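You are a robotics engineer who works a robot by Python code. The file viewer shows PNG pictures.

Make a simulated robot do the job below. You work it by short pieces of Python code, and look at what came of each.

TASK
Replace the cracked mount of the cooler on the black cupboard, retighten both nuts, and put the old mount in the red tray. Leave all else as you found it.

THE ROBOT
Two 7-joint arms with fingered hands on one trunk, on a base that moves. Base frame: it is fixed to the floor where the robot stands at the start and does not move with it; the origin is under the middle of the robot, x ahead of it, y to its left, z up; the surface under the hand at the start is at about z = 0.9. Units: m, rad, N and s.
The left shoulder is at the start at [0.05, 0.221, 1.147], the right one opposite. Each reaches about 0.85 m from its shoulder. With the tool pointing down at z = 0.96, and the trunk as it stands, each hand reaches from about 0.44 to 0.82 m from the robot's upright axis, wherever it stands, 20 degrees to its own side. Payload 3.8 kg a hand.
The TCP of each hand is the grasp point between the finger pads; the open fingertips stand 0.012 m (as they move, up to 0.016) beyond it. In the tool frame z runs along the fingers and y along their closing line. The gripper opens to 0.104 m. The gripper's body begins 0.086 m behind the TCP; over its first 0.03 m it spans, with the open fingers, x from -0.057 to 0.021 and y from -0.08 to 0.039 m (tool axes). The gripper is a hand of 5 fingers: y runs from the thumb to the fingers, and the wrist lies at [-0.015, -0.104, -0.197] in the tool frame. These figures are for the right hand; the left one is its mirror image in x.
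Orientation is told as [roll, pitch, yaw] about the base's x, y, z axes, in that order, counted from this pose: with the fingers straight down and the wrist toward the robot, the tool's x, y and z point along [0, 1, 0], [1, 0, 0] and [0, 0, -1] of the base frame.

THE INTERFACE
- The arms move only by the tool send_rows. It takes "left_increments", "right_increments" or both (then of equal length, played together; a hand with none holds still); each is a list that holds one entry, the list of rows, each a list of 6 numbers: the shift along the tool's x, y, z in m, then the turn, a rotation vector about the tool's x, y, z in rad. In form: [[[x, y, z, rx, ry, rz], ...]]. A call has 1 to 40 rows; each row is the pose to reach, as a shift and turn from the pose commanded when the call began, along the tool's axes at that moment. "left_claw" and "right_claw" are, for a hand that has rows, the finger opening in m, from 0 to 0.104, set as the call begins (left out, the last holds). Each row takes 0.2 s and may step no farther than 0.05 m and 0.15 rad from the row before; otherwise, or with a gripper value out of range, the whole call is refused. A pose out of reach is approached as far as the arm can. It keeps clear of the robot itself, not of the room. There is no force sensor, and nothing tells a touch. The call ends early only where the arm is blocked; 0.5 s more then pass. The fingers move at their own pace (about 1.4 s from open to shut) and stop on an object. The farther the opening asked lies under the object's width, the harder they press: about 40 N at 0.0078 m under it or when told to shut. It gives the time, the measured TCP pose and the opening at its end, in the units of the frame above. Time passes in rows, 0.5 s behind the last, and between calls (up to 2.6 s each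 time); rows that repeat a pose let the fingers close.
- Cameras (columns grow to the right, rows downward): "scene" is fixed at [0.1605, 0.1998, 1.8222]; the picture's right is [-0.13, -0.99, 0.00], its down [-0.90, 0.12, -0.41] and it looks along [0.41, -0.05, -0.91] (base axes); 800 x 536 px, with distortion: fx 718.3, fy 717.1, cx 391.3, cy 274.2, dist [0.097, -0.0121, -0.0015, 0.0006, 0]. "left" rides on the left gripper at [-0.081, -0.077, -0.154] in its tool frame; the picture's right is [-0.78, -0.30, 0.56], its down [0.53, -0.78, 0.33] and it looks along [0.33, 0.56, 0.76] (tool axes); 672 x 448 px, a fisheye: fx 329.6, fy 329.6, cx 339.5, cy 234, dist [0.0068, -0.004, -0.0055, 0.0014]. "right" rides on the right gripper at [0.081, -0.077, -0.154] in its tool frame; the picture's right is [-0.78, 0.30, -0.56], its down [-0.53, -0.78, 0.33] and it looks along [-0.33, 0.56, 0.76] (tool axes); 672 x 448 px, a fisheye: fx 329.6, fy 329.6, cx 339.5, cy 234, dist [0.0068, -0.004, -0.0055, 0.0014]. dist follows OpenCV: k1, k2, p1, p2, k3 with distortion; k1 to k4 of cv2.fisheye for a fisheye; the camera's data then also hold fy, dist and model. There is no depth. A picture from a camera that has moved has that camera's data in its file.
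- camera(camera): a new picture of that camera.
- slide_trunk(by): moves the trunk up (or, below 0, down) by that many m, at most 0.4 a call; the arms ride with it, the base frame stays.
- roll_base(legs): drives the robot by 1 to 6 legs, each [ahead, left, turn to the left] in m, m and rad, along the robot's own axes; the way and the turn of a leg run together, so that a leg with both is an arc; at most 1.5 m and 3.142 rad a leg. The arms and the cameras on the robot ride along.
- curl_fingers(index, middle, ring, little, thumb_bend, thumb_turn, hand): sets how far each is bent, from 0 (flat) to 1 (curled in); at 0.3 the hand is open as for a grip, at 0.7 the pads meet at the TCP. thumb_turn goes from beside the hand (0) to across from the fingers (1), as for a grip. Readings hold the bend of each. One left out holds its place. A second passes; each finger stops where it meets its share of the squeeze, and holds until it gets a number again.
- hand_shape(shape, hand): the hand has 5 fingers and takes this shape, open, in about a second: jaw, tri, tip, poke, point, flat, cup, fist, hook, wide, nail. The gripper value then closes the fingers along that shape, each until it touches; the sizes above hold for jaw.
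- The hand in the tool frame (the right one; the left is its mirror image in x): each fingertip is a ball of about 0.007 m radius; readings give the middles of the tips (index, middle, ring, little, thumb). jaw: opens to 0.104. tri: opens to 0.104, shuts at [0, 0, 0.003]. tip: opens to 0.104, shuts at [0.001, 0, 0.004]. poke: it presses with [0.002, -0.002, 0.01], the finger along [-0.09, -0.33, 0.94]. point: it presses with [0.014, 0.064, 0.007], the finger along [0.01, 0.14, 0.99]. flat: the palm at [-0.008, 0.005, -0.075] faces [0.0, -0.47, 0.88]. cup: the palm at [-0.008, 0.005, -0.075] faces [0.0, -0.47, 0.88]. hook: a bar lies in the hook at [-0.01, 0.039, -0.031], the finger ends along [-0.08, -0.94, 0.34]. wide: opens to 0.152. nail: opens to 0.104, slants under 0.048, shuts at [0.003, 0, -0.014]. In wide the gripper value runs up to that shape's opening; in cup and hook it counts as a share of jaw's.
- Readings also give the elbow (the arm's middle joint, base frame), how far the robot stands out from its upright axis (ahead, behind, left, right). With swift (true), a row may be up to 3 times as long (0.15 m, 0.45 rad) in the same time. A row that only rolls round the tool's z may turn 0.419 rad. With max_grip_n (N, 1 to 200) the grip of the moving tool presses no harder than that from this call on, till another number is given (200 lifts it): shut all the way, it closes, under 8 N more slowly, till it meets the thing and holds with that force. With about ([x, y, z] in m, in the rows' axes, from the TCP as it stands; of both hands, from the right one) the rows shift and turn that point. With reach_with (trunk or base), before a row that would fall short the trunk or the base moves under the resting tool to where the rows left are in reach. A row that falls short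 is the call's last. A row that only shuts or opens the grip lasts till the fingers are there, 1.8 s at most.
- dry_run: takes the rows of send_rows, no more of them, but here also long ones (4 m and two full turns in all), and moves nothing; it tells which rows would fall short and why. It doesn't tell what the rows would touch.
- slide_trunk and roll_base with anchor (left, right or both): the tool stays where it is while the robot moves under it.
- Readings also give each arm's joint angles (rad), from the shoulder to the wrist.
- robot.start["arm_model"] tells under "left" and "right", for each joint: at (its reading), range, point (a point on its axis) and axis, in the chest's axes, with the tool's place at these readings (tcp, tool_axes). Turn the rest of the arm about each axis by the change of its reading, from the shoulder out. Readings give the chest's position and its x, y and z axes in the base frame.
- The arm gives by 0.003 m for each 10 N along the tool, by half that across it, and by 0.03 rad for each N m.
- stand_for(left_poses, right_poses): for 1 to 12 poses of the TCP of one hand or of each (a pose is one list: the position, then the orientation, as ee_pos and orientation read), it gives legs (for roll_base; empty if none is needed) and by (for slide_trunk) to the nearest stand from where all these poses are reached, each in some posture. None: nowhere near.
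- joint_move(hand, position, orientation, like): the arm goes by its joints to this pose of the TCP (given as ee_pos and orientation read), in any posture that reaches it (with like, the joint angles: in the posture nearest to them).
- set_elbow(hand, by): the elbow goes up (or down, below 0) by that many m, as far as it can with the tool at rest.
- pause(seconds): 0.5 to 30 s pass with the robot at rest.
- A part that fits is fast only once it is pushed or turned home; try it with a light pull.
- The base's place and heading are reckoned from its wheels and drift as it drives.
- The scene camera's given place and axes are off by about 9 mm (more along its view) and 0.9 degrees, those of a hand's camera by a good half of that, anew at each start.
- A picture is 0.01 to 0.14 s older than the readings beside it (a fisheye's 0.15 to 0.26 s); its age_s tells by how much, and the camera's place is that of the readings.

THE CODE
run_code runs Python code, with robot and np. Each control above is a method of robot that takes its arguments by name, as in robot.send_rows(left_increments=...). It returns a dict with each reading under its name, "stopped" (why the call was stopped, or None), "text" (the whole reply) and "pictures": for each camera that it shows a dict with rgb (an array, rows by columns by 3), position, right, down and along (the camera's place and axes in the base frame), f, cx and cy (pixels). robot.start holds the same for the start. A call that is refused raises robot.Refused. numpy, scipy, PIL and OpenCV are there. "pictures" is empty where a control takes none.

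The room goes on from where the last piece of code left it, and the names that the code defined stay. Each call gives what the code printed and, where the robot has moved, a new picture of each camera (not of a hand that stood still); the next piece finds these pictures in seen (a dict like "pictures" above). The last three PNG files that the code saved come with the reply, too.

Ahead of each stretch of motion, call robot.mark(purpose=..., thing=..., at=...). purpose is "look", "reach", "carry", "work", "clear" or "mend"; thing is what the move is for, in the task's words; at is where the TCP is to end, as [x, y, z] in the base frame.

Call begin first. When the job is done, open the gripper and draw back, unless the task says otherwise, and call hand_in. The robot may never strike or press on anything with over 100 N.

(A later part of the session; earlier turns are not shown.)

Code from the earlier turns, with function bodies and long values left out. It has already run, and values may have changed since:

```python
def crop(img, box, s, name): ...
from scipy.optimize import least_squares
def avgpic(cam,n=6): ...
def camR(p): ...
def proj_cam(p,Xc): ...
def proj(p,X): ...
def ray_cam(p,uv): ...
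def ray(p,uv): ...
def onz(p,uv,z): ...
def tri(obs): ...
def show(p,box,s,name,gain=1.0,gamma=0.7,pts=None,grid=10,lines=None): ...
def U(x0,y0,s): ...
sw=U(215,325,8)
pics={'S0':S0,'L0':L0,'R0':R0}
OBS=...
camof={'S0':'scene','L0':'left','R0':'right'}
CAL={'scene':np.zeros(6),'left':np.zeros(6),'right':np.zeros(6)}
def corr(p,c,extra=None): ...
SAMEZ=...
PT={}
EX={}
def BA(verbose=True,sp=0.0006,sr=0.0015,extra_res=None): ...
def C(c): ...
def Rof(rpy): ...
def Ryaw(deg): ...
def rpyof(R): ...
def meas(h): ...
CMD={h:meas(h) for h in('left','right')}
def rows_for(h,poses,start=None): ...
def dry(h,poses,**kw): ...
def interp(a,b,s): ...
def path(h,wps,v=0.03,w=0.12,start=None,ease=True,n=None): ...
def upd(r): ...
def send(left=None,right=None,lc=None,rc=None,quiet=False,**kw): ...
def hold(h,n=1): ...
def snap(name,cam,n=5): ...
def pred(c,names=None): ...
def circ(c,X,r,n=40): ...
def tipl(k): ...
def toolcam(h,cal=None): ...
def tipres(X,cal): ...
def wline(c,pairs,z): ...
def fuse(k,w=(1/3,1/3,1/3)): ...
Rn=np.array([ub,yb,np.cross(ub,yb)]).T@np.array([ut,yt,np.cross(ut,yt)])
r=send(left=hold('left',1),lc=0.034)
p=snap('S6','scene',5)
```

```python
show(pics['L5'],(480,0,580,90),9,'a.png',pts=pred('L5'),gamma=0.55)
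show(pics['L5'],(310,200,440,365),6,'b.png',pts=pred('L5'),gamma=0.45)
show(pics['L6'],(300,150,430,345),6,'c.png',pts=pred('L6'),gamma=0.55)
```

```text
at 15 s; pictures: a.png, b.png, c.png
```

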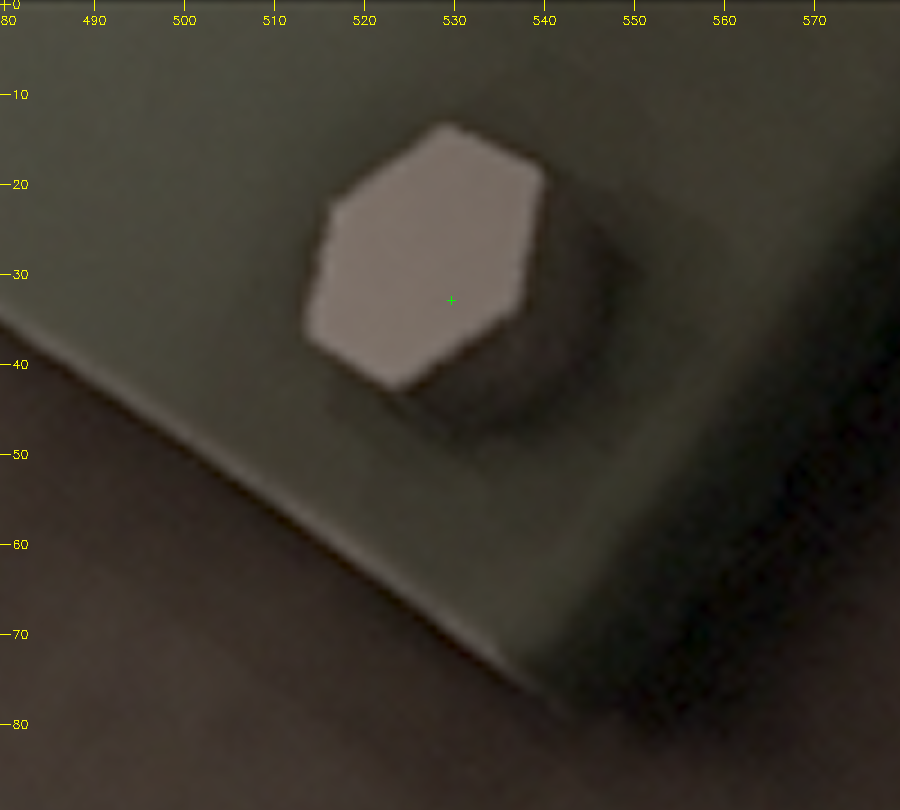

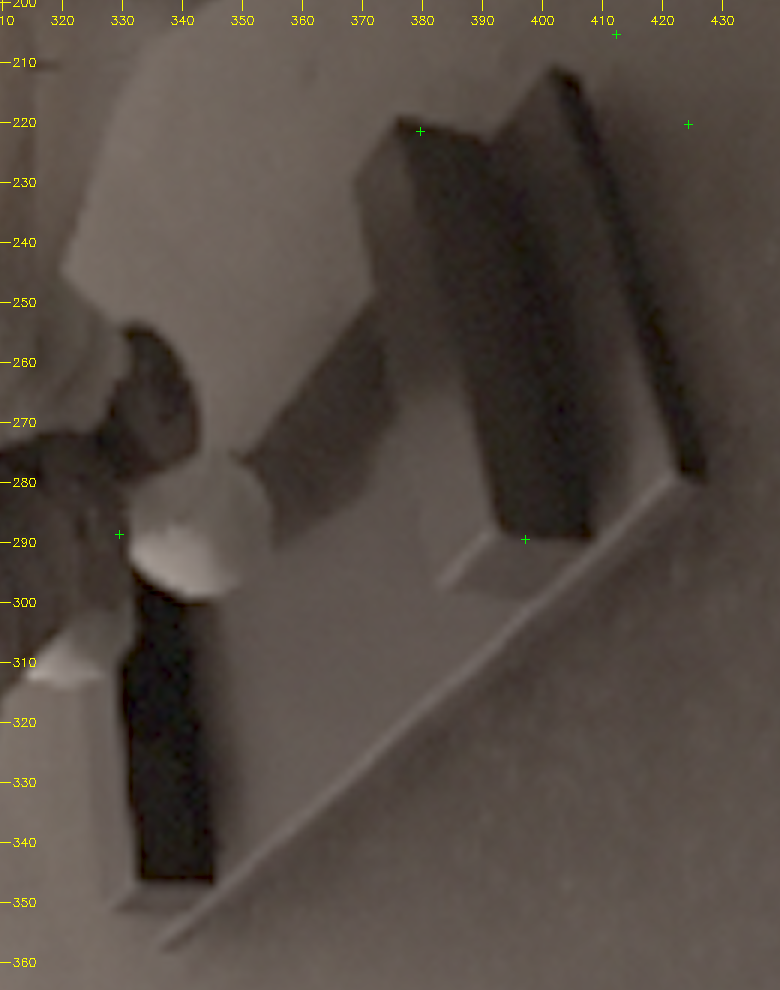

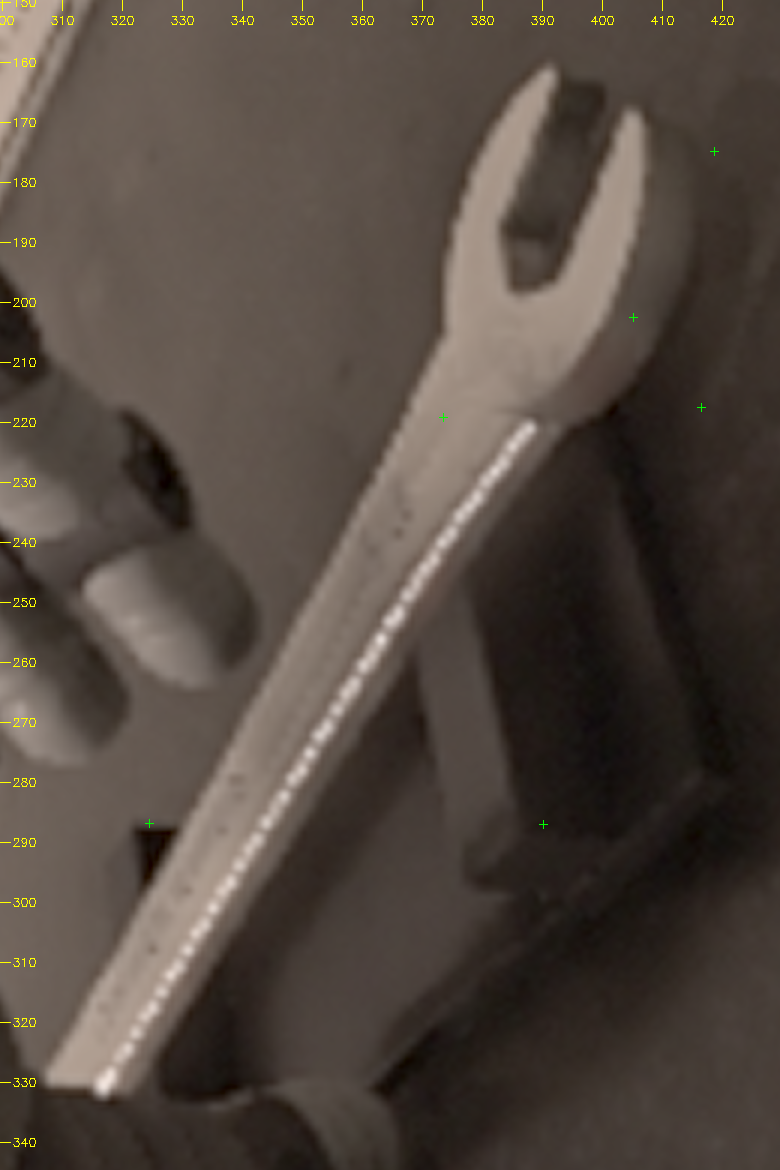

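```python
a9=U(480,0,9);b6=U(310,200,6);c6=U(300,150,6)
OBS['bFL']['L5']=a9(424,257);OBS['bar2BR']['L5']=b6(397,116);OBS['bar2FR']['L5']=b6(496,530)
OBS['bar1FR']={'L5':b6(137,881),'S0':sw(484,490)}
OBS['bar2FR']['L6']=c6(517,812);OBS['bar1BR']['L6']=c6(135,829)
OBS['rbaseFR']={'L5':b6(675,478),'L6':c6(702,771),'L3':U(280,170,5.5)(802,628),'L2':U(280,200,5.5)(907,518),'S0':sw(982,405)}
s65=U(205,300,6.5)
OBS['w2jaw1']={'L6':c6(556,68),'S6':s65(928,215)};OBS['w2jaw2']={'L6':c6(629,108),'S6':s65(970,264)}
SAMEZ[5].append('bar1FR');SAMEZ[4]+=['w2jaw1','w2jaw2']
s=BA(extra_res=tipres,sp=0.001,sr=0.0015);print(s.cost,tipres.d,{k:np.round(v*1000,1).tolist() for k,v in EX.items()})
cS=C('S6');zt=PT['jaw1'][2]
print('ring',onz(cS,s65(186,556),zt+0.0026))
print(wline(cS,[(s65(300,487),s65(300,560)),(s65(470,421),s65(495,478))],zt))
```

```text
scene [-0.0007  0.0047  0.0084 -0.0057 -0.0081 -0.0043] sd [0.0033 0.0034 0.003  0.0037 0.0034 0.0027]
left [ 0.0039  0.0017 -0.0028  0.0042 -0.0053  0.002 ] sd [0.0013 0.0014 0.0015 0.0026 0.0029 0.0026]
right [ 0.0032 -0.0013  0.0005  0.004  -0.0017 -0.0007] sd [0.0014 0.0014 0.002  0.0037 0.0037 0.0027]
studL [0.5357 0.0776 1.0014] sd [1.7 0.8 1.7] {'S0': [0.1, 0.0], 'L0': [-0.1, 0.0], 'R0': [-0.0, -0.0], 'L1': [0.0, -0.0]}
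studR [ 0.5442 -0.0119  1.0014] sd [1.8 0.9 1.7] {'S0': [0.2, 0.3], 'L0': [0.1, 0.1], 'R0': [0.1, -0.2], 'L1': [-0.2, -0.0]}
cBL [0.5656 0.1158 0.9639] sd [1.8 0.8 1.6] {'S0': [-0.4, 0.0], 'L0': [0.4, -0.0], 'R0': [-0.0, 0.2], 'L1': [0.2, -0.4], 'L2': [-0.3, 0.2]}
cBR [ 0.5814 -0.0441  0.9639] sd [2.  1.  1.6] {'S0': [-0.0, -0.1], 'R0': [-0.0, 0.1]}
cFR [ 0.5141 -0.0506  0.9639] sd [1.9 1.  1.6] {'S0': [-0.0, -0.2], 'L0': [0.4, -0.3], 'R0': [-0.4, -0.1]}
cFL [0.4997 0.1087 0.964 ] sd [1.7 0.9 1.6] {'S0': [0.4, -0.1], 'L0': [-0.8, -0.0], 'L2': [0.2, 0.2]}
bBR [ 0.6071 -0.0738  0.9141] sd [2.1 1.1 1.6] {'S0': [0.1, 0.0], 'L0': [-0.1, 0.2], 'R0': [0.1, -0.0]}
bFR [ 0.4933 -0.084   0.9141] sd [2.  1.1 1.6] {'S0': [-0.2, 0.3], 'L0': [-0.0, 0.0], 'R0': [0.3, -0.1]}
bFL [0.4725 0.1389 0.9141] sd [1.7 0.9 1.6] {'S0': [-0.1, -0.1], 'L0': [0.2, -0.3], 'R0': [-0.1, 0.0], 'L1': [-0.1, 0.2], 'L2': [0.2, -0.3], 'L3': [-0.1, 0.2], 'L5': [-0.1, 0.0]}
bBL [0.5858 0.1496 0.9141] sd [1.9 0.9 1.6] {'L0': [0.0, -0.1], 'R0': [-0.1, 0.1], 'L1': [0.2, -0.1], 'L2': [0.1, 0.2], 'L3': [-0.3, -0.1]}
ring [0.4343 0.3699 0.9227] sd [1.8 1.5 2.8] {'S0': [-0.2, -0.2], 'L0': [0.3, 0.2]}
jaw1 [0.4586 0.2127 0.92  ] sd [1.7 0.9 1.6] {'S0': [-0.0, 0.4], 'L0': [-0.1, 0.5], 'L1': [0.0, -0.1], 'L2': [-0.0, -0.3]}
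jaw2 [0.446  0.2073 0.92  ] sd [1.6 1.  1.6] {'S0': [0.1, 0.1], 'L0': [-0.3, 0.1], 'L1': [0.3, 0.1], 'L2': [-0.1, -0.2]}
boardBL [ 0.6225 -0.1424  0.9199] sd [2.7 1.5 3.4] {'S0': [0.1, -0.4], 'R0': [-0.4, 0.2]}
boardFL [ 0.4648 -0.1557  0.9199] sd [2.2 1.5 3.4] {'S0': [-0.3, -0.0], 'R0': [0.2, 0.2]}
boardFR [ 0.4848 -0.3644  0.9199] sd [2.6 2.6 3.4] {'S0': [0.1, 0.1], 'R0': [-0.0, -0.1]}
sheet [0.6843 0.1034 0.9032] sd [2.3 1.  2.1] {'S0': [-0.1, 0.2], 'L0': [-0.2, 0.2], 'R0': [0.2, -0.3], 'L1': [0.4, -0.1]}
bar2BR [0.4691 0.2571 0.9156] sd [1.6 1.  1.5] {'S0': [-0.2, -0.1], 'L0': [-0.0, -0.1], 'L1': [-0.1, -0.2], 'L2': [0.1, -0.1], 'L3': [0.2, -0.1], 'L5': [-0.1, 0.4]}
bar1BR [0.4626 0.3264 0.9155] sd [1.7 1.1 1.5] {'S0': [0.2, 0.1], 'L0': [0.2, 0.2], 'L1': [0.1, -0.0], 'L2': [-0.4, 0.6], 'L6': [-0.1, -0.8]}
jin1 [0.4532 0.2253 0.92  ] sd [1.7 1.  1.6] {'L1': [-0.5, -0.2], 'L2': [0.5, 0.5], 'L0': [-0.2, -0.6]}
jin2 [0.4415 0.221  0.92  ] sd [1.6 1.  1.6] {'L1': [0.0, 0.5], 'L2': [-0.1, -0.3], 'L0': [0.2, -0.1]}
bar2FR [0.4265 0.2529 0.9157] sd [1.6 1.  1.5] {'L3': [-0.1, -0.4], 'L2': [0.1, -0.0], 'L1': [-0.3, 0.0], 'S0': [-0.0, -0.2], 'L5': [0.1, -0.3], 'L6': [0.4, 1.2]}
bar1FR [0.4203 0.3225 0.9155] sd [1.7 1.3 1.5] {'L5': [-0.2, -0.0], 'S0': [0.2, 0.1]}
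rbaseFR [0.4271 0.2431 0.9056] sd [1.6 1.  1.5] {'L5': [0.3, -0.0], 'L6': [-0.4, -0.3], 'L3': [0.2, 0.5], 'L2': [-0.3, -0.1], 'S0': [0.2, -0.0]}
w2jaw1 [0.4786 0.2241 0.92  ] sd [1.7 1.  1.5] {'L6': [-0.1, 0.0], 'S6': [0.2, -0.1]}
w2jaw2 [0.467  0.2173 0.92  ] sd [1.7 1.  1.5] {'L6': [0.1, -0.1], 'S6': [-0.2, 0.1]}
48.363761179773164 [ 2.52607478e-04 -9.35262039e-05 -2.37968861e-03] {'L0': [0.0, 0.4, -0.2, 0.1, 0.1, 0.6], 'R0': [-0.1, 0.2, -0.0, 0.2, 0.2, 0.4], 'L1': [0.2, -0.6, 3.7, -0.5, -0.5, -2.2], 'L2': [-0.0, -0.1, 0.3, 0.5, 0.4, 0.9], 'L3': [0.2, -0.7, -0.9, -0.3, -0.1, 0.1], 'L5': [-0.0, 0.6, -0.9, 0.2, 0.1, 0.5], 'L6': [-0.1, 0.1, 0.0, 0.2, -0.2, -0.9]}
ring [0.42602956 0.37400422 0.92256146]
[array([0.4305, 0.3523, 0.92  ]), array([0.4409, 0.3162, 0.92  ])]
at 15 s; pictures: none, as the robot has not moved
```

```python
Rw=Ryaw(15.6);G=np.array([0.4465,0.297,0.920])
robot.mark(purpose='mend',thing='spanner',at=G.tolist())
r=send(left=path('left',[([0.4465,0.298,0.930],interp(CMD['left'],(G,Rw),0.3)[1]),([0.4465,0.297,0.932],Rw)],v=0.012,w=0.13))
r=robot.hand_shape(shape='tri',hand='left');upd(r);print(r['left_fingertips'])
r=send(left=path('left',[(G,Rw)],n=4),lc=0.024);print(r['left_fingertips'])
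p=snap('L7','left',5);fuse('L7');show(p,(260,170,500,370),5,'a.png',gamma=0.55,pts=pred('L7',['w2jaw1','w2jaw2','bar2BR','bar2FR','rbaseFR']),lines=tipl('L7'))
```

```text
t=16.7 left cmd [0.4465 0.297  0.932 ] [ 0.   0.  15.6] err mm [0.  2.  0.6] deg [-0.02  0.06 -0.02] grip 0.0341
[[-0.008, 0.0577, 0.0029], [0.0082, 0.0581, 0.0043], [0.0249, -0.0072, -0.0529], [0.0373, -0.0088, -0.0573], [-0.0012, -0.0579, 0.0019]]
t=19.3 left cmd [0.4465 0.297  0.92  ] [ 0.   0.  15.6] err mm [ 0.6 -0.2  0.6] deg [ 0.   -0.   -0.02] grip 0.0297
[[-0.0073, 0.0203, 0.0033], [0.0089, 0.0228, 0.0042], [0.0247, -0.0071, -0.0554], [0.0365, -0.0086, -0.0624], [0.0, -0.0224, 0.0026]]
at 19 s; pictures: scene, left, a.png
```

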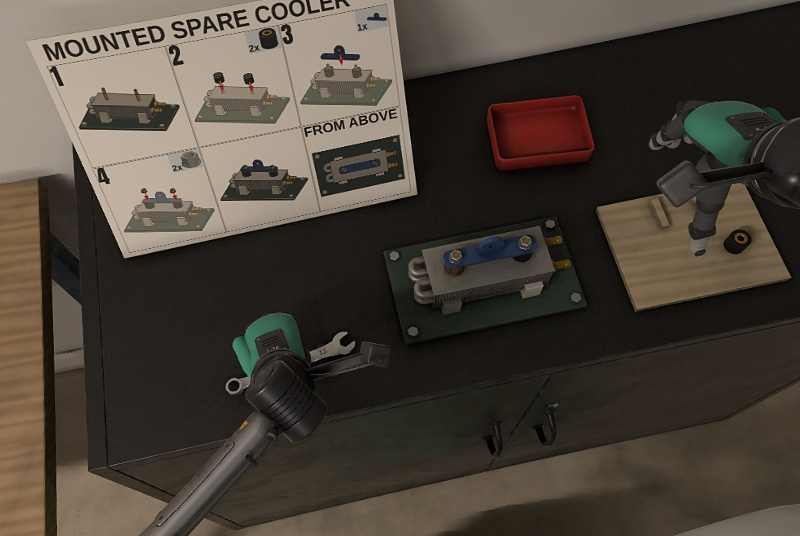

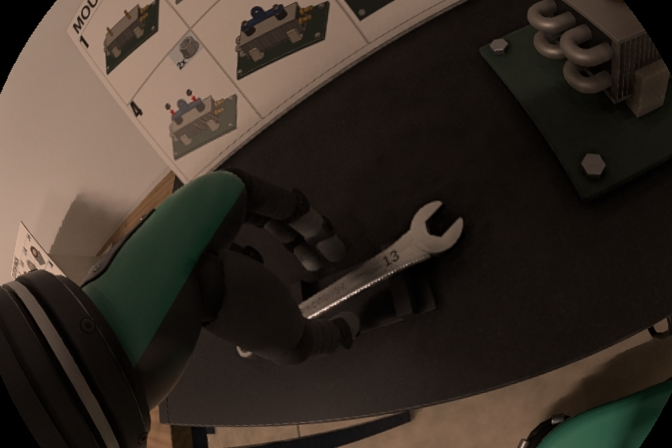

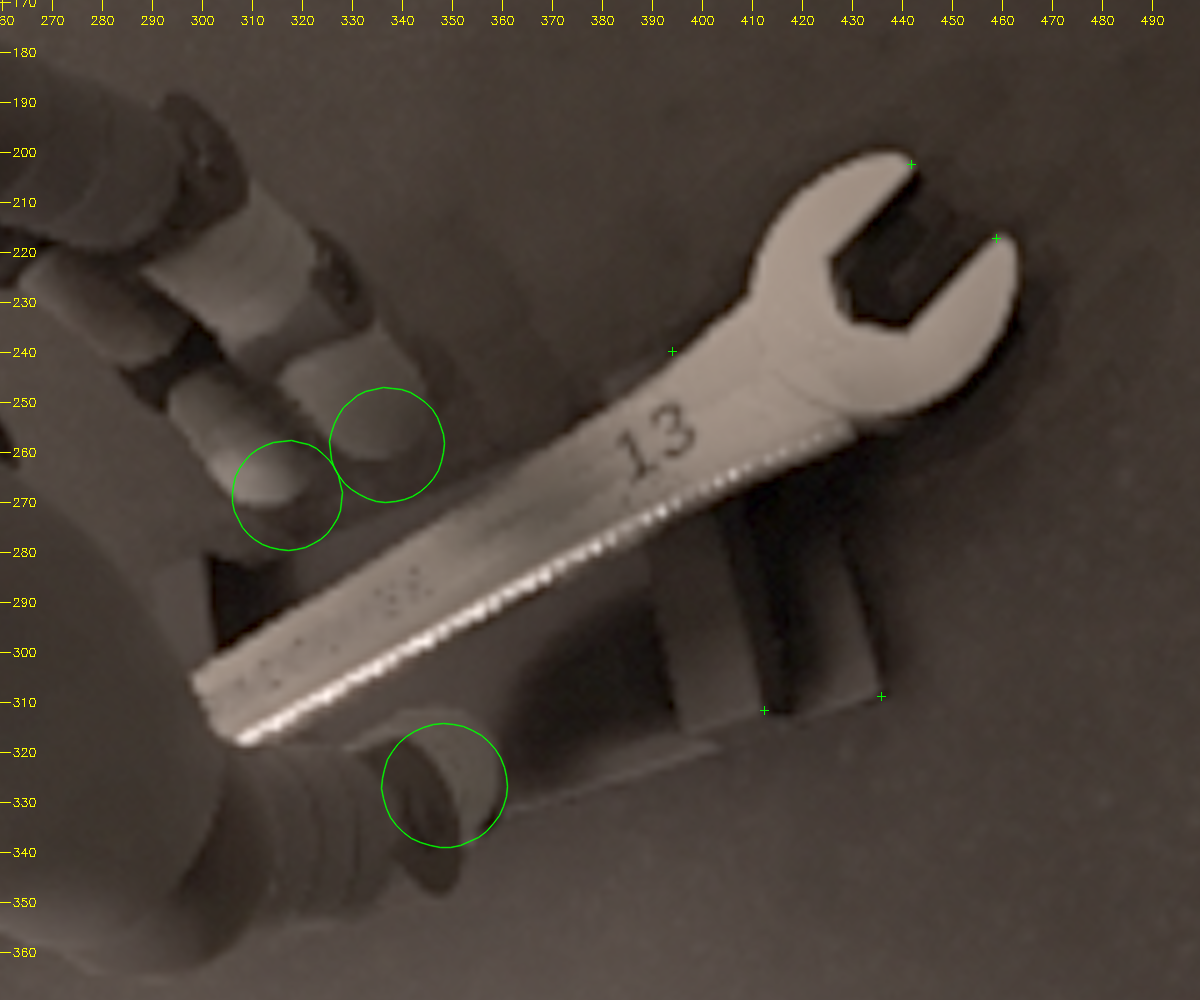

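```python
r=send(left=hold('left',2),lc=0.0,max_grip_n=30);print(r['left_fingertips'])
p=snap('L8','left',3);fuse('L8');show(p,(260,170,500,370),5,'a.png',gamma=0.55,pts=pred('L7',['w2jaw1','w2jaw2','bar2BR','bar2FR','rbaseFR']),lines=tipl('L8'))
r=send(left=path('left',[(G+[0,0,0.005],Rw)],n=3));print(r['left_fingertips'])
p=snap('L9','left',3);fuse('L9');show(p,(260,170,500,370),5,'b.png',gamma=0.55,pts=pred('L7',['w2jaw1','w2jaw2']),lines=tipl('L9'))
```

```text
t=20.8 left cmd [0.4465 0.297  0.92  ] [ 0.   0.  15.6] err mm [ 0.3 -0.3  0.2] deg [ 0.   -0.   -0.02] grip 0.0073
[[-0.0099, 0.0087, 0.0043], [0.0126, 0.0098, 0.0027], [0.0244, -0.0071, -0.0593], [0.0359, -0.0082, -0.0646], [0.0004, -0.0127, 0.0019]]
t=21.9 left cmd [0.4465 0.297  0.925 ] [ 0.   0.  15.6] err mm [0.7 0.2 2.2] deg [-0.11 -0.03 -0.02] grip 0.0016
[[-0.0087, -0.0045, -0.0006], [0.0084, 0.0048, 0.0026], [0.0248, -0.0058, -0.0645], [0.0367, -0.0049, -0.0699], [-0.0001, 0.0011, -0.0019]]
at 22 s; pictures: scene, left, a.png, b.png
```

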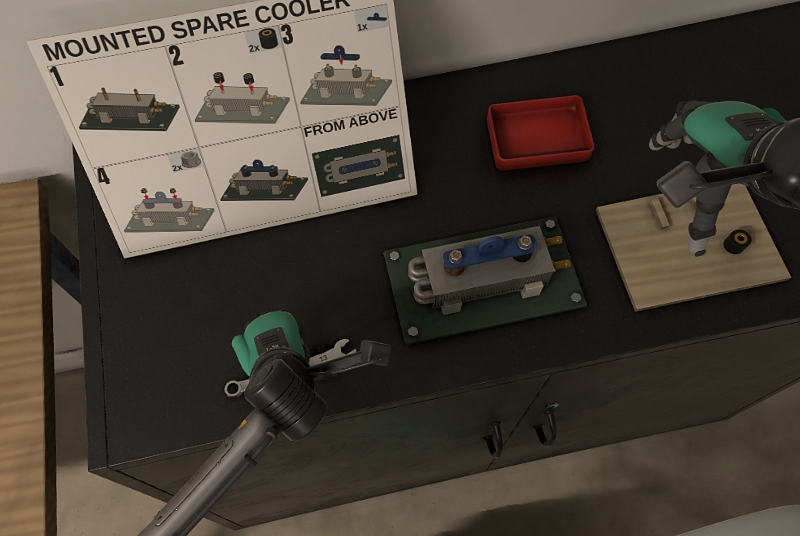

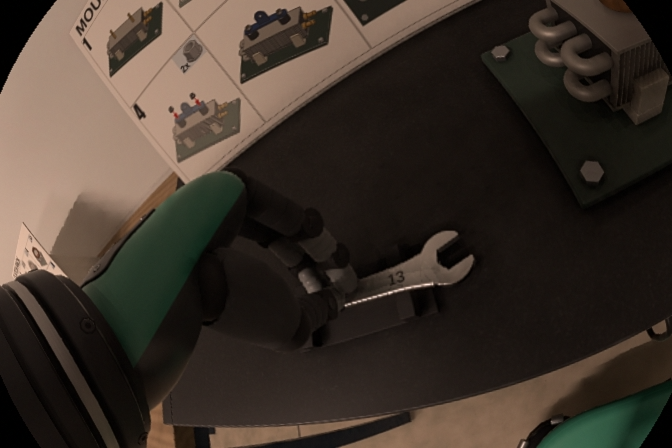

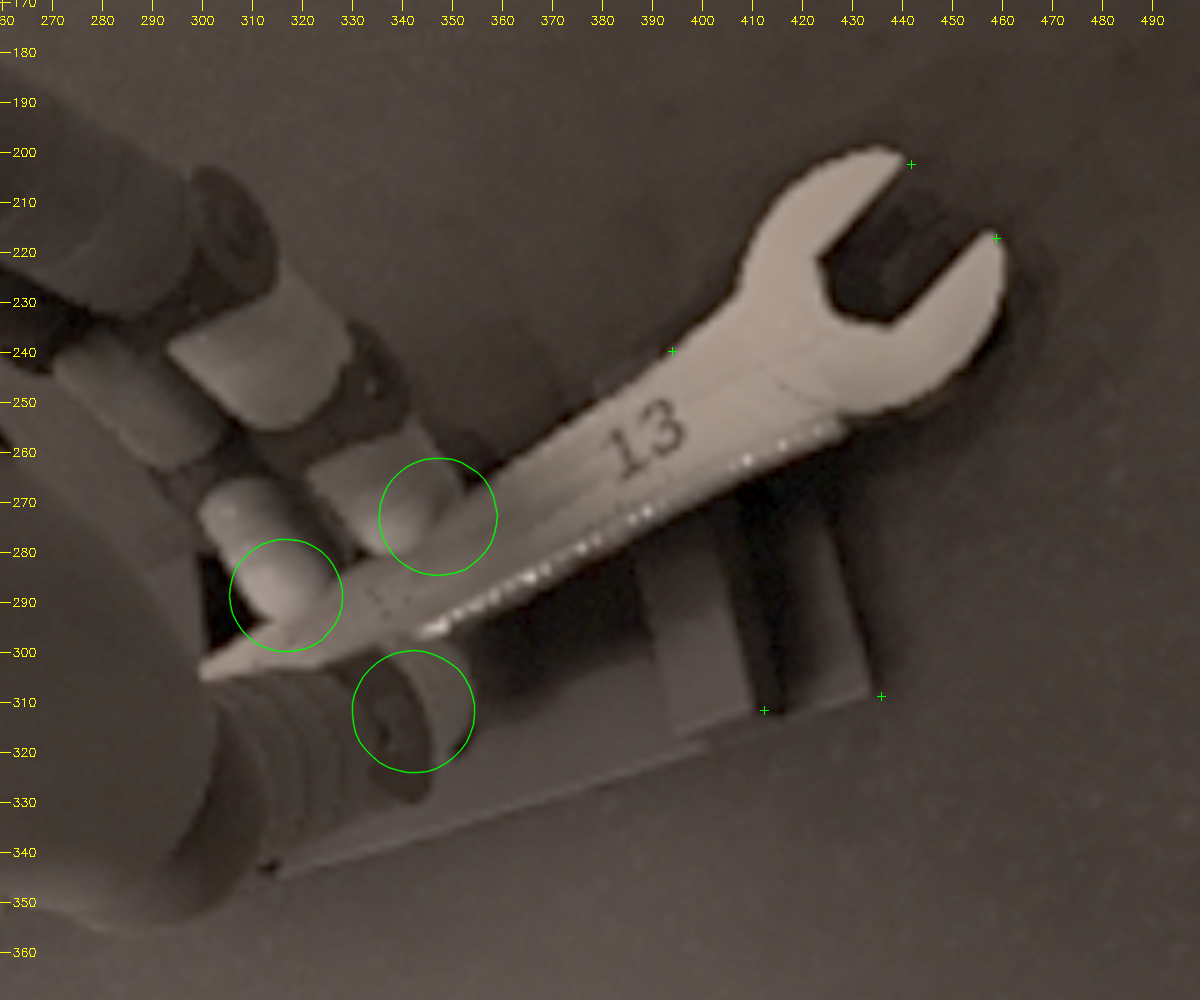

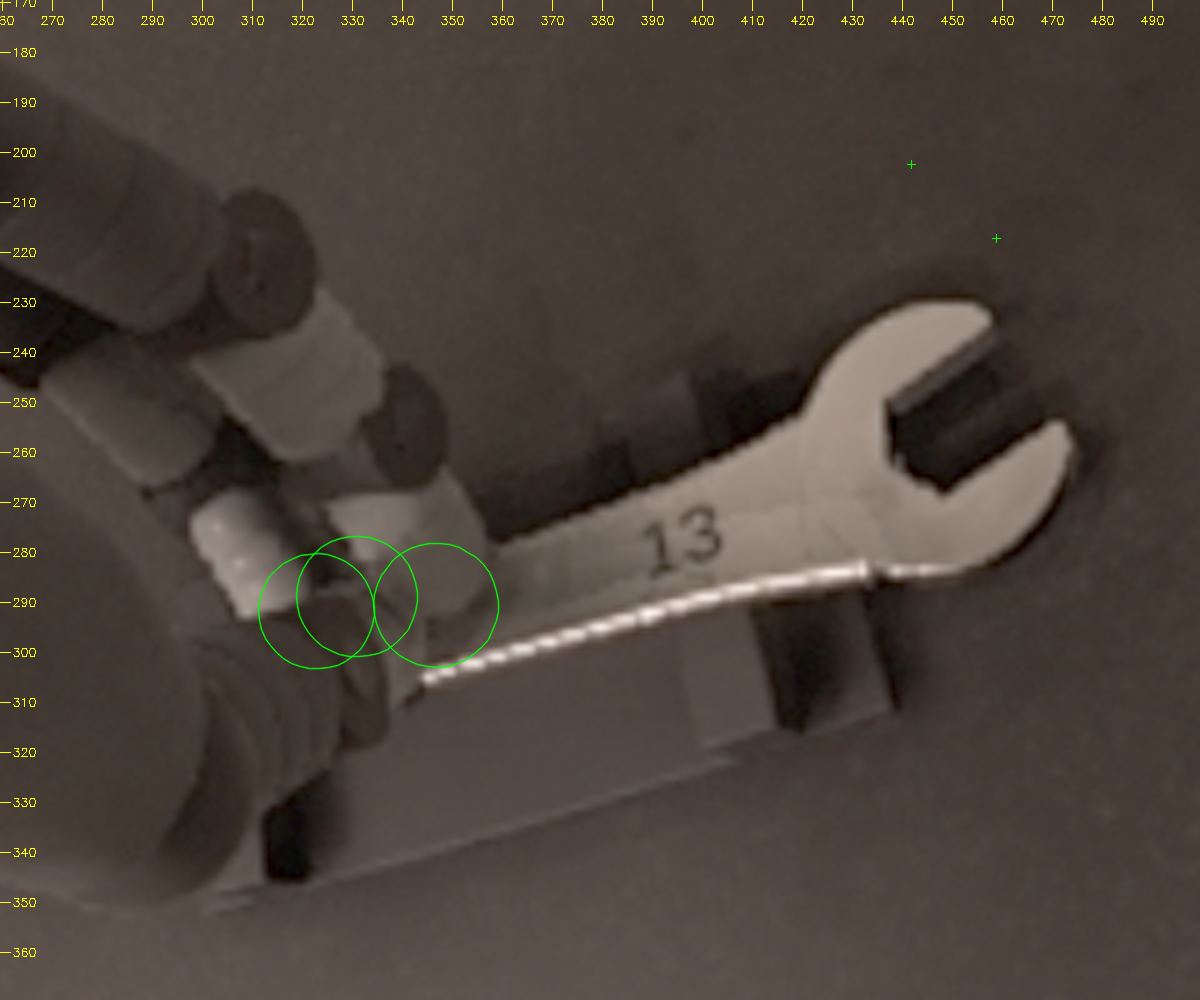

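```python
p=snap('L10','left',5);fuse('L10');snap('S10','scene',5)
show(p,(280,210,490,370),6,'a.png',gamma=0.55,pts=pred('L10',['bar2BR','bar2FR','rbaseFR','bar1FR']),lines=tipl('L10'))
show(pics['S10'],(205,300,395,420),6.5,'b.png')
show(p,(470,20,640,210),5,'c.png',gamma=0.55,pts=pred('L10'))
```

```text
at 22 s; pictures: a.png, b.png, c.png
```

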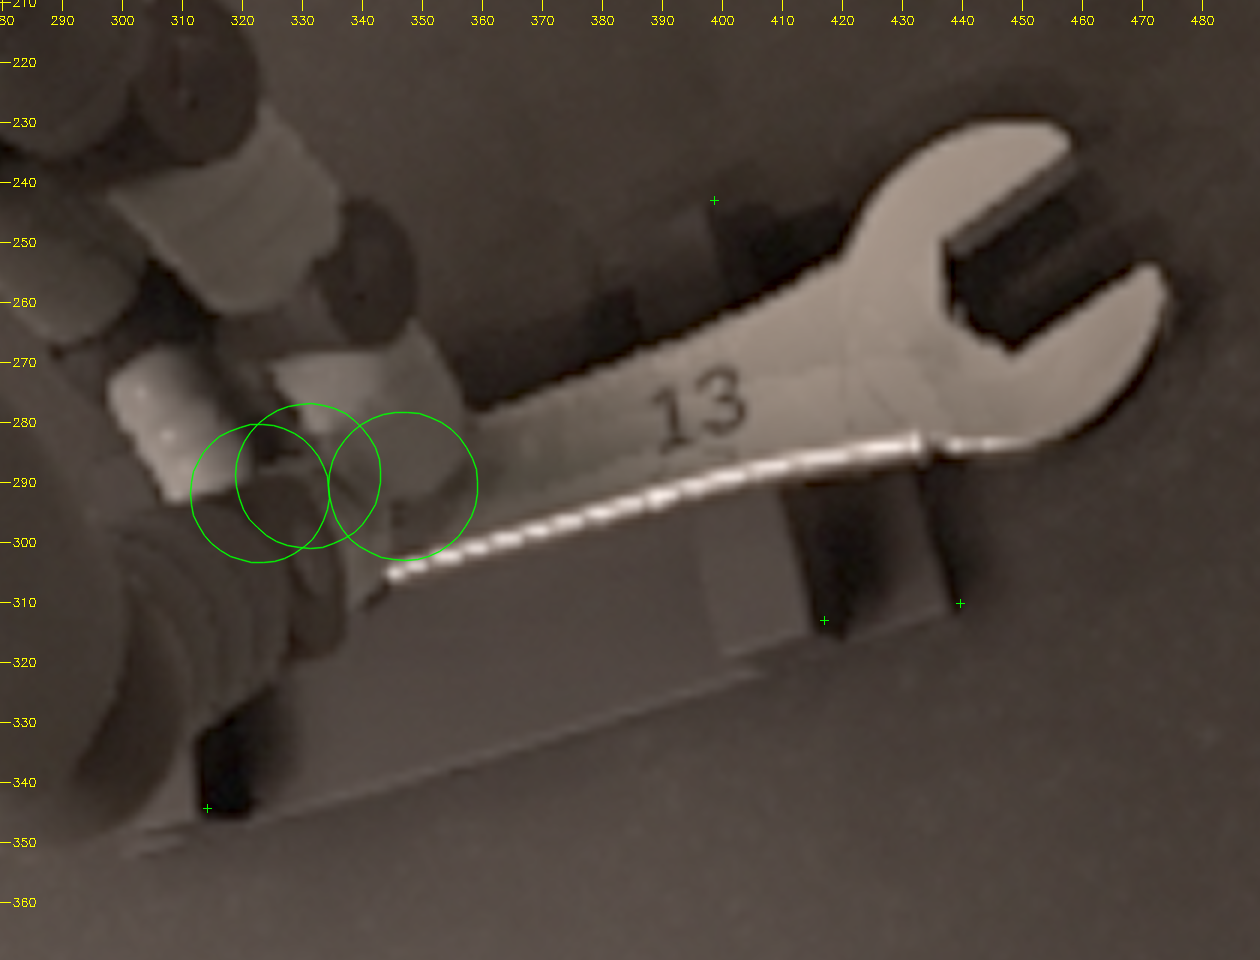

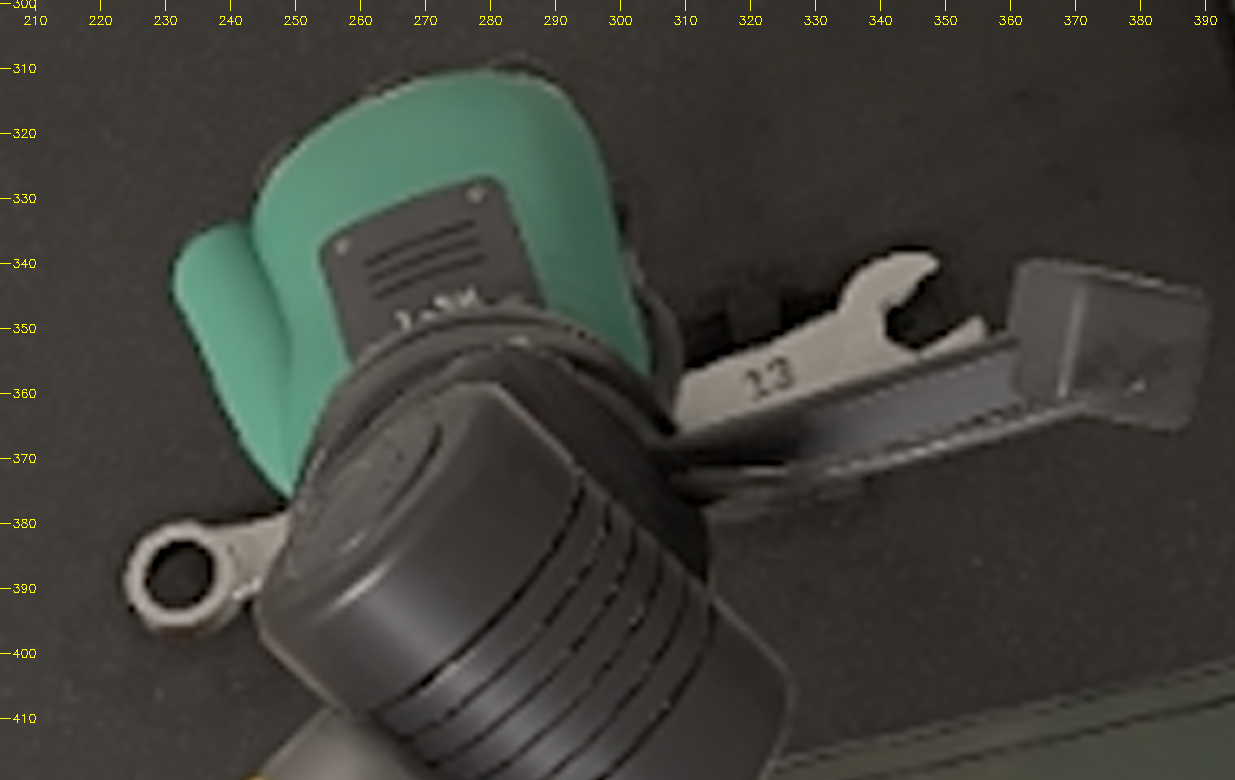

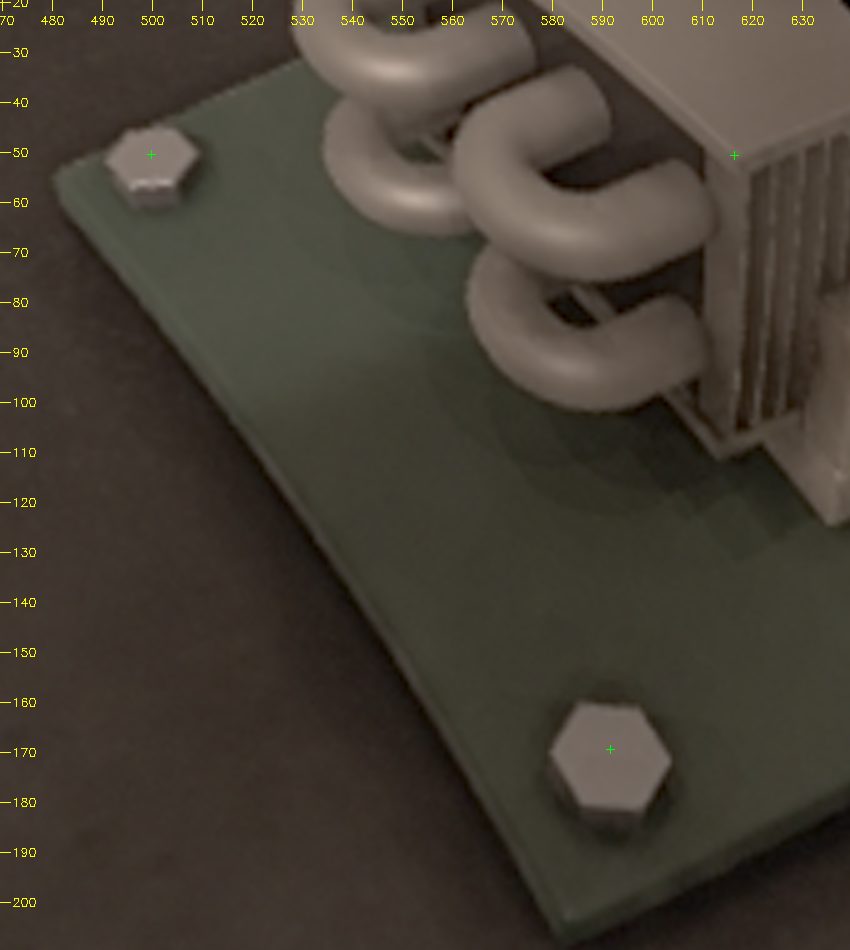

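```python
a6=U(280,210,6);c5=U(470,20,5);s65=U(205,300,6.5)
OBS['bBL']['L10']=c5(152,158);OBS['bFL']['L10']=c5(611,757);OBS['bar2FR']['L10']=a6(812,631);OBS['rbaseFR']['L10']=a6(950,612);OBS['cFL']['L10']=c5(735,161)
OBS['w3jaw1']={'L10':a6(1070,147),'S10':s65(938,262)};OBS['w3jaw2']={'L10':a6(1150,266),'S10':s65(979,319)}
SAMEZ[4]+=['w3jaw1','w3jaw2']
LAG={'L1':0.006,'L2':0.003,'L5':0.002}
import inspect
def BA(verbose=True,sp=0.0008,sr=0.0012,extra_res=None,only=None):
    names=[k for k in OBS]
    hp=[k for k in pics if camof[k]!='scene' and any(k in o for o in OBS.values())]
    x0=[CAL['scene'],CAL['left'],CAL['right']]+[EX.get(k,np.zeros(6)) for k in hp]
    for k in names:
        x0.append(PT[k] if k in PT else tri([(C(c),uv) for c,uv in OBS[k].items()])[0])
    x0=np.concatenate(x0);n0=18+6*len(hp)
    bypic={c:[(i,OBS[k][c]) for i,k in enumerate(names) if c in OBS[k]] for c in pics}
    bypic={c:(np.array([a for a,b in v]),np.array([b for a,b in v])) for c,v in bypic.items() if v}
    slim={c:{k:v for k,v in pics[c].items() if k not in('rgb','f32')} for c in bypic}
    sig={k:np.array([sp+LAG.get(k,0)*0.3,sp+LAG.get(k,0)*0.3,sp+LAG.get(k,0)]+[sr+LAG.get(k,0)*0.5]*3) for k in hp}
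    def unpack(x):
        return {'scene':x[:6],'left':x[6:12],'right':x[12:18]},{k:x[18+6*i:24+6*i] for i,k in enumerate(hp)},x[n0:].reshape(-1,3)
    def f(x):
        cal,ex,X=unpack(x);r=[]
        for c,(idx,uv) in bypic.items():
            r.append(((proj(corr(slim[c],cal[camof[c]],ex.get(c)),X[idx])-uv)/0.4).ravel())
        r.append(cal['scene']/np.array([.005,.005,.009,.009,.009,.009]))
        for h in('left','right'): r.append(cal[h]/np.array([.003,.003,.005,.006,.006,.006]))
        for k in hp: r.append(ex[k]/sig[k])
        for g in SAMEZ:
            z=np.array([X[names.index(k),2] for k in g if k in names]); r.append((z-z.mean())/0.0002)
        if extra_res: r.append(np.ravel(extra_res(dict(zip(names,X)),cal)))
        return np.concatenate(r)
    s=least_squares(f,x0,loss='soft_l1',f_scale=2.0,x_scale=0.001)
    cal,ex,X=unpack(s.x)
    CAL.update({k:v.copy() for k,v in cal.items()});EX.update({k:v.copy() for k,v in ex.items()});PT.update({k:v.copy() for k,v in zip(names,X)})
    cov=np.linalg.inv(s.jac.T@s.jac);sd=np.sqrt(np.diag(cov))
    if verbose:
        print('cost',s.cost,'EX',{k:np.round(v*1000,1).tolist() for k,v in ex.items()})
        for i,(k,v) in enumerate(cal.items()): print(k,np.round(v,4),'sd',np.round(sd[6*i:6*i+6],4))
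        for i,k in enumerate(names):
            res={c:np.round(proj(C(c),X[i])[0]-uv,1).tolist() for c,uv in OBS[k].items()}
            if only is None or k in only: print(k,np.round(X[i],4),'sd',np.round(sd[n0+3*i:n0+3*i+3]*1000,1),{c:v for c,v in res.items() if np.abs(v).max()>0.5})
    return s
s=BA(extra_res=tipres,only=['studL','studR','sheet','w3jaw1','w3jaw2','bar2FR','bar2BR','bar1FR','rbaseFR']);print(tipres.d)
zt=PT['jaw1'][2]
print('ring',onz(C('S10'),s65(180,574),zt+0.0026))
print(wline(C('L10'),[(a6(490,408),a6(520,549)),(a6(640,352),a6(680,505))],zt-0.0005))
```

```text
cost 92.39098894738994 EX {'L0': [-0.1, 0.4, 0.4, 0.1, 0.0, -0.0], 'R0': [-0.1, 0.2, 0.0, 0.2, 0.1, 0.2], 'L1': [0.2, -0.1, 4.8, -1.2, 0.8, -4.2], 'L2': [-0.2, -0.0, 1.0, 1.4, 1.3, 0.7], 'L3': [-0.1, -0.5, -0.4, -0.1, 0.0, -0.3], 'L5': [-0.3, 0.5, -0.8, 0.3, -0.0, 1.1], 'L6': [-0.2, 0.2, -0.0, 0.3, -0.1, -0.5], 'L10': [0.8, -0.5, 0.0, -0.3, -0.5, 0.4]}
scene [-0.0005  0.0042  0.0071 -0.0065 -0.0085 -0.0039] sd [0.0032 0.0034 0.0028 0.0036 0.0034 0.0025]
left [ 0.0039  0.0017 -0.0025  0.0034 -0.0053  0.0026] sd [0.0013 0.0013 0.0014 0.0024 0.0028 0.0025]
right [ 0.0031 -0.0013 -0.      0.0033 -0.0019 -0.0003] sd [0.0014 0.0014 0.002  0.0037 0.0037 0.0024]
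studL [0.5354 0.0778 1.0017] sd [1.7 0.8 1.6] {}
studR [ 0.5438 -0.0118  1.0017] sd [1.8 0.8 1.6] {}
sheet [0.6841 0.1036 0.9032] sd [2.2 0.9 2.1] {}
bar2BR [0.4691 0.2576 0.9154] sd [1.6 0.9 1.4] {}
bar2FR [0.4265 0.2536 0.9155] sd [1.5 1.  1.4] {'L6': [0.3, 1.3], 'L10': [0.6, 0.1]}
bar1FR [0.4201 0.3232 0.9153] sd [1.6 1.2 1.4] {}
rbaseFR [0.4272 0.2439 0.9052] sd [1.5 1.  1.5] {}
w3jaw1 [0.4618 0.2213 0.9198] sd [1.6 0.9 1.5] {'S10': [2.4, 4.3]}
w3jaw2 [0.449  0.2168 0.9198] sd [1.6 0.9 1.5] {'S10': [0.5, 4.4]}
[ 0.00023744 -0.00027439 -0.00239697]
ring [0.42232979 0.37593136 0.9224043 ]
[array([0.4471, 0.281 , 0.9193]), array([0.4478, 0.2642, 0.9193])]
at 22 s; pictures: none, as the robot has not moved
```

```python
del OBS['w3jaw1'],OBS['w3jaw2'],PT['w3jaw1'],PT['w3jaw2']
r=send(left=hold('left',2),lc=0.026);print(r['left_fingertips'])
p=snap('L11','left',5);fuse('L11');snap('S11','scene',5)
show(p,(280,210,490,370),6,'a.png',gamma=0.55,pts=pred('L11',['bar2BR','bar2FR','rbaseFR','bar1FR']),lines=tipl('L11'))
show(pics['S11'],(205,300,395,420),6.5,'b.png')
```

```text
t=23.5 left cmd [0.4465 0.297  0.925 ] [ 0.   0.  15.6] err mm [-0.8  1.   1.3] deg [ 0.   -0.   -0.02] grip 0.0248
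[[-0.0078, 0.0204, 0.0044], [0.0084, 0.0206, 0.0046], [0.025, -0.0068, -0.0569], [0.0376, -0.0073, -0.0617], [0.0002, -0.021, 0.0028]]
at 24 s; pictures: scene, left, a.png, b.png
```

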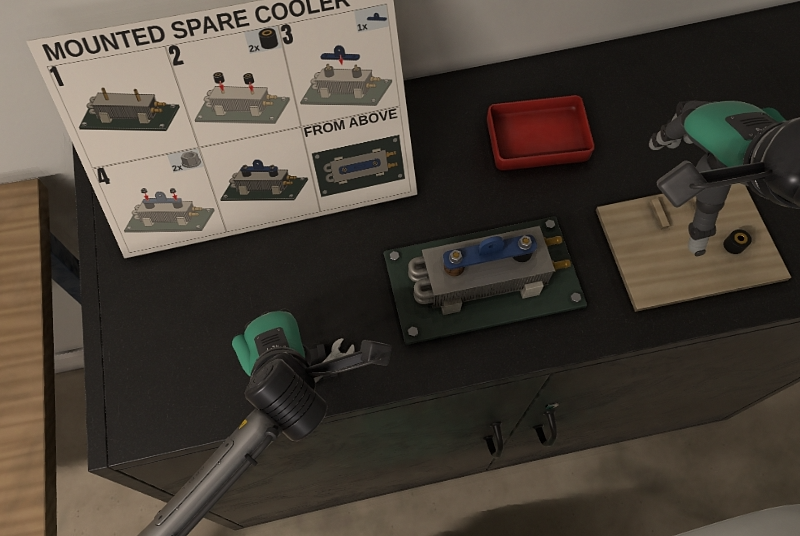

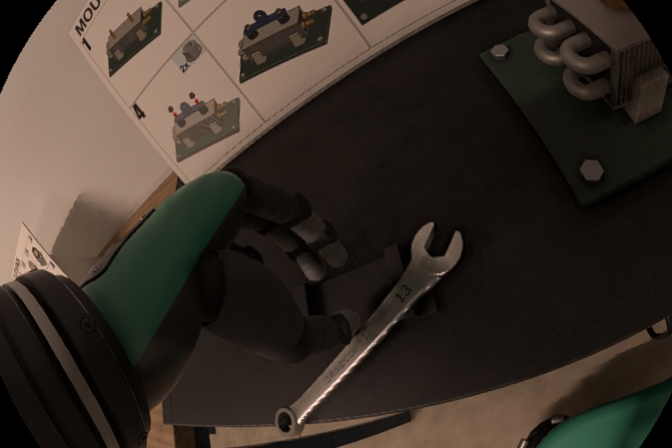

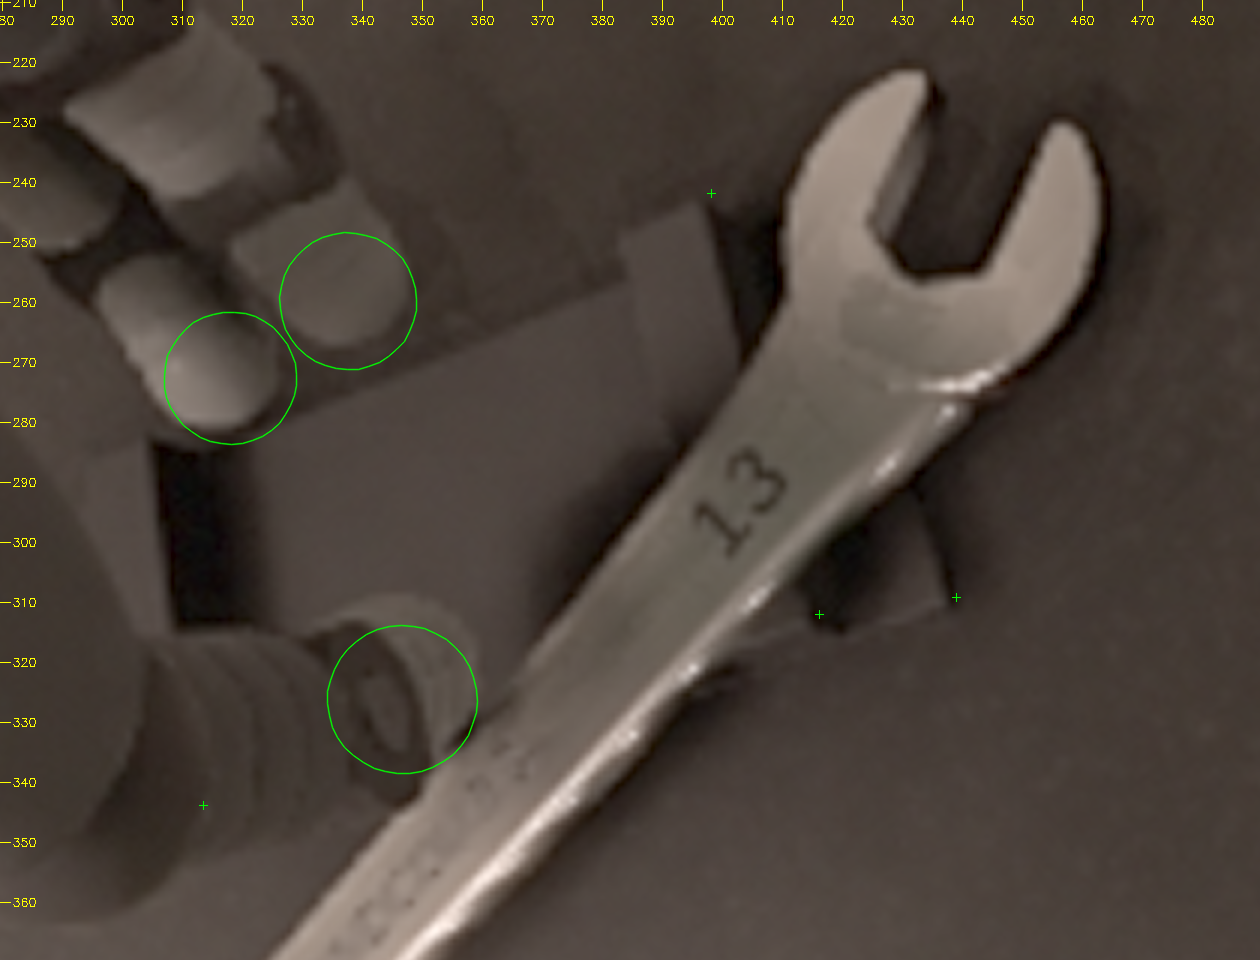

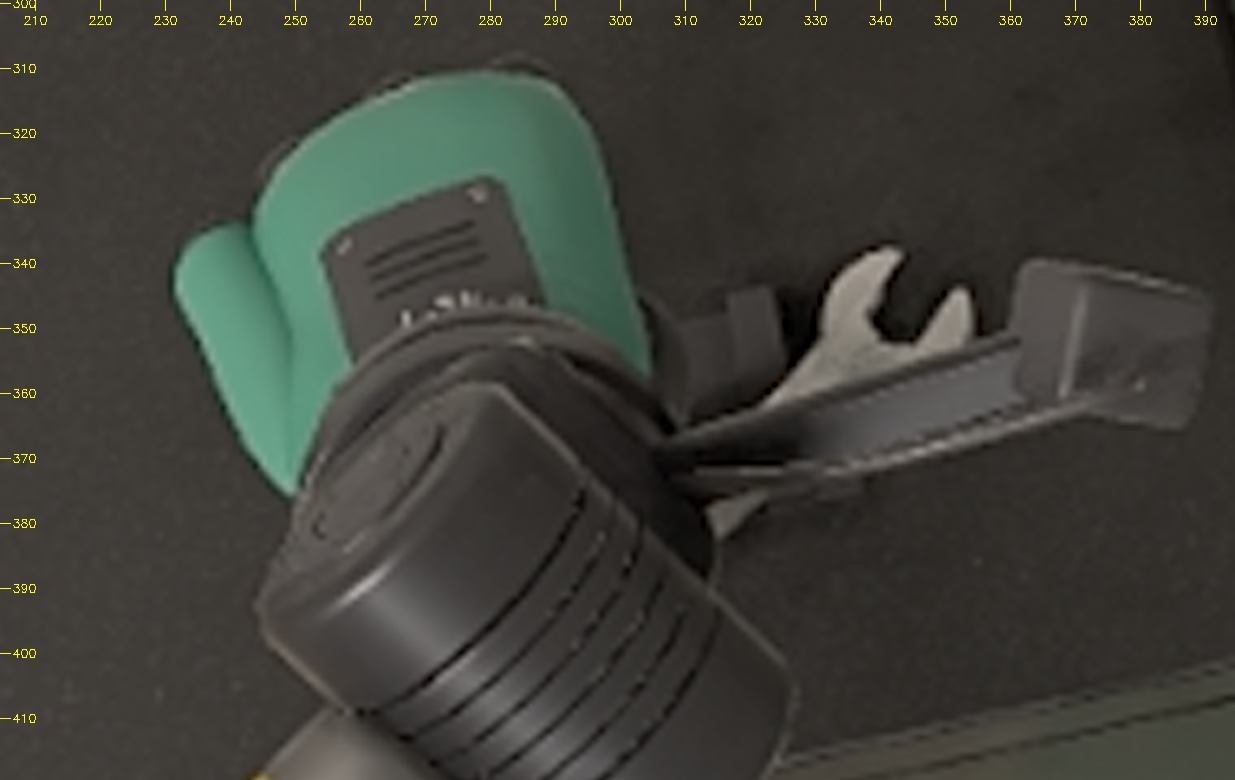

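```python
show(pics['L11'],(230,320,400,448),7,'a.png',gamma=0.55)
cL=corr(pics['L11'],CAL['left'],EX['L10']);cS=C('S11')
a6=U(280,210,6)
for nm,a,b in[('j1',a6(925,78),s65(900,250)),('j2',a6(1060,124),s65(961,288)),('jin1',a6(866,222),s65(866,312)),('jin2',a6(985,274),s65(916,343))]:
    print(nm,tri([(cL,a),(cS,b)]),onz(cL,a,0.922))
for uv in[(180,421),(250,424),(330,423),(400,412),(470,402)]: print('edge',onz(cL,uv,0.9032))
for uv in[(100,460),(200,436),(400,390),(600,352)]: print('edgeS',onz(cS,uv,0.9032))
for z in(0.905,0.912,0.92): print('ring',onz(cL,(286,419),z))
show(pics['S11'],(150,330,420,480),4.5,'b.png')
```

```text
j1 (array([0.46911139, 0.23108548, 0.92597788]), [array([ 0.2, -0.6]), array([-0.1,  0.2])]) [0.4708261  0.23221686 0.922     ]
j2 (array([0.45784748, 0.21949028, 0.9319675 ]), [array([ 0. , -0.1]), array([-0.,  0.])]) [0.46228468 0.22124021 0.922     ]
jin1 (array([0.45678094, 0.23875497, 0.92766997]), [array([-0. ,  0.1]), array([ 0., -0.])]) [0.4592692  0.24041681 0.922     ]
jin2 (array([0.4492281 , 0.22955743, 0.9272145 ]), [array([-0., -0.]), array([-0.,  0.])]) [0.45119682 0.23077817 0.922     ]
edge [0.35700646 0.51182004 0.9032    ]
edge [0.36508362 0.39997526 0.9032    ]
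edge [0.36916729 0.32323724 0.9032    ]
edge [0.37435031 0.27460539 0.9032    ]
edge [0.37519372 0.23440056 0.9032    ]
edgeS [0.35872967 0.54126281 0.9032    ]
edgeS [0.37156561 0.42112075 0.9032    ]
edgeS [0.39772533 0.1653298  0.9032    ]
edgeS [ 0.41664634 -0.10108562  0.9032    ]
ring [0.37135324 0.35929541 0.905     ]
ring [0.37217307 0.35264952 0.912     ]
ring [0.37311003 0.34505422 0.92      ]
at 24 s; pictures: a.png, b.png
```

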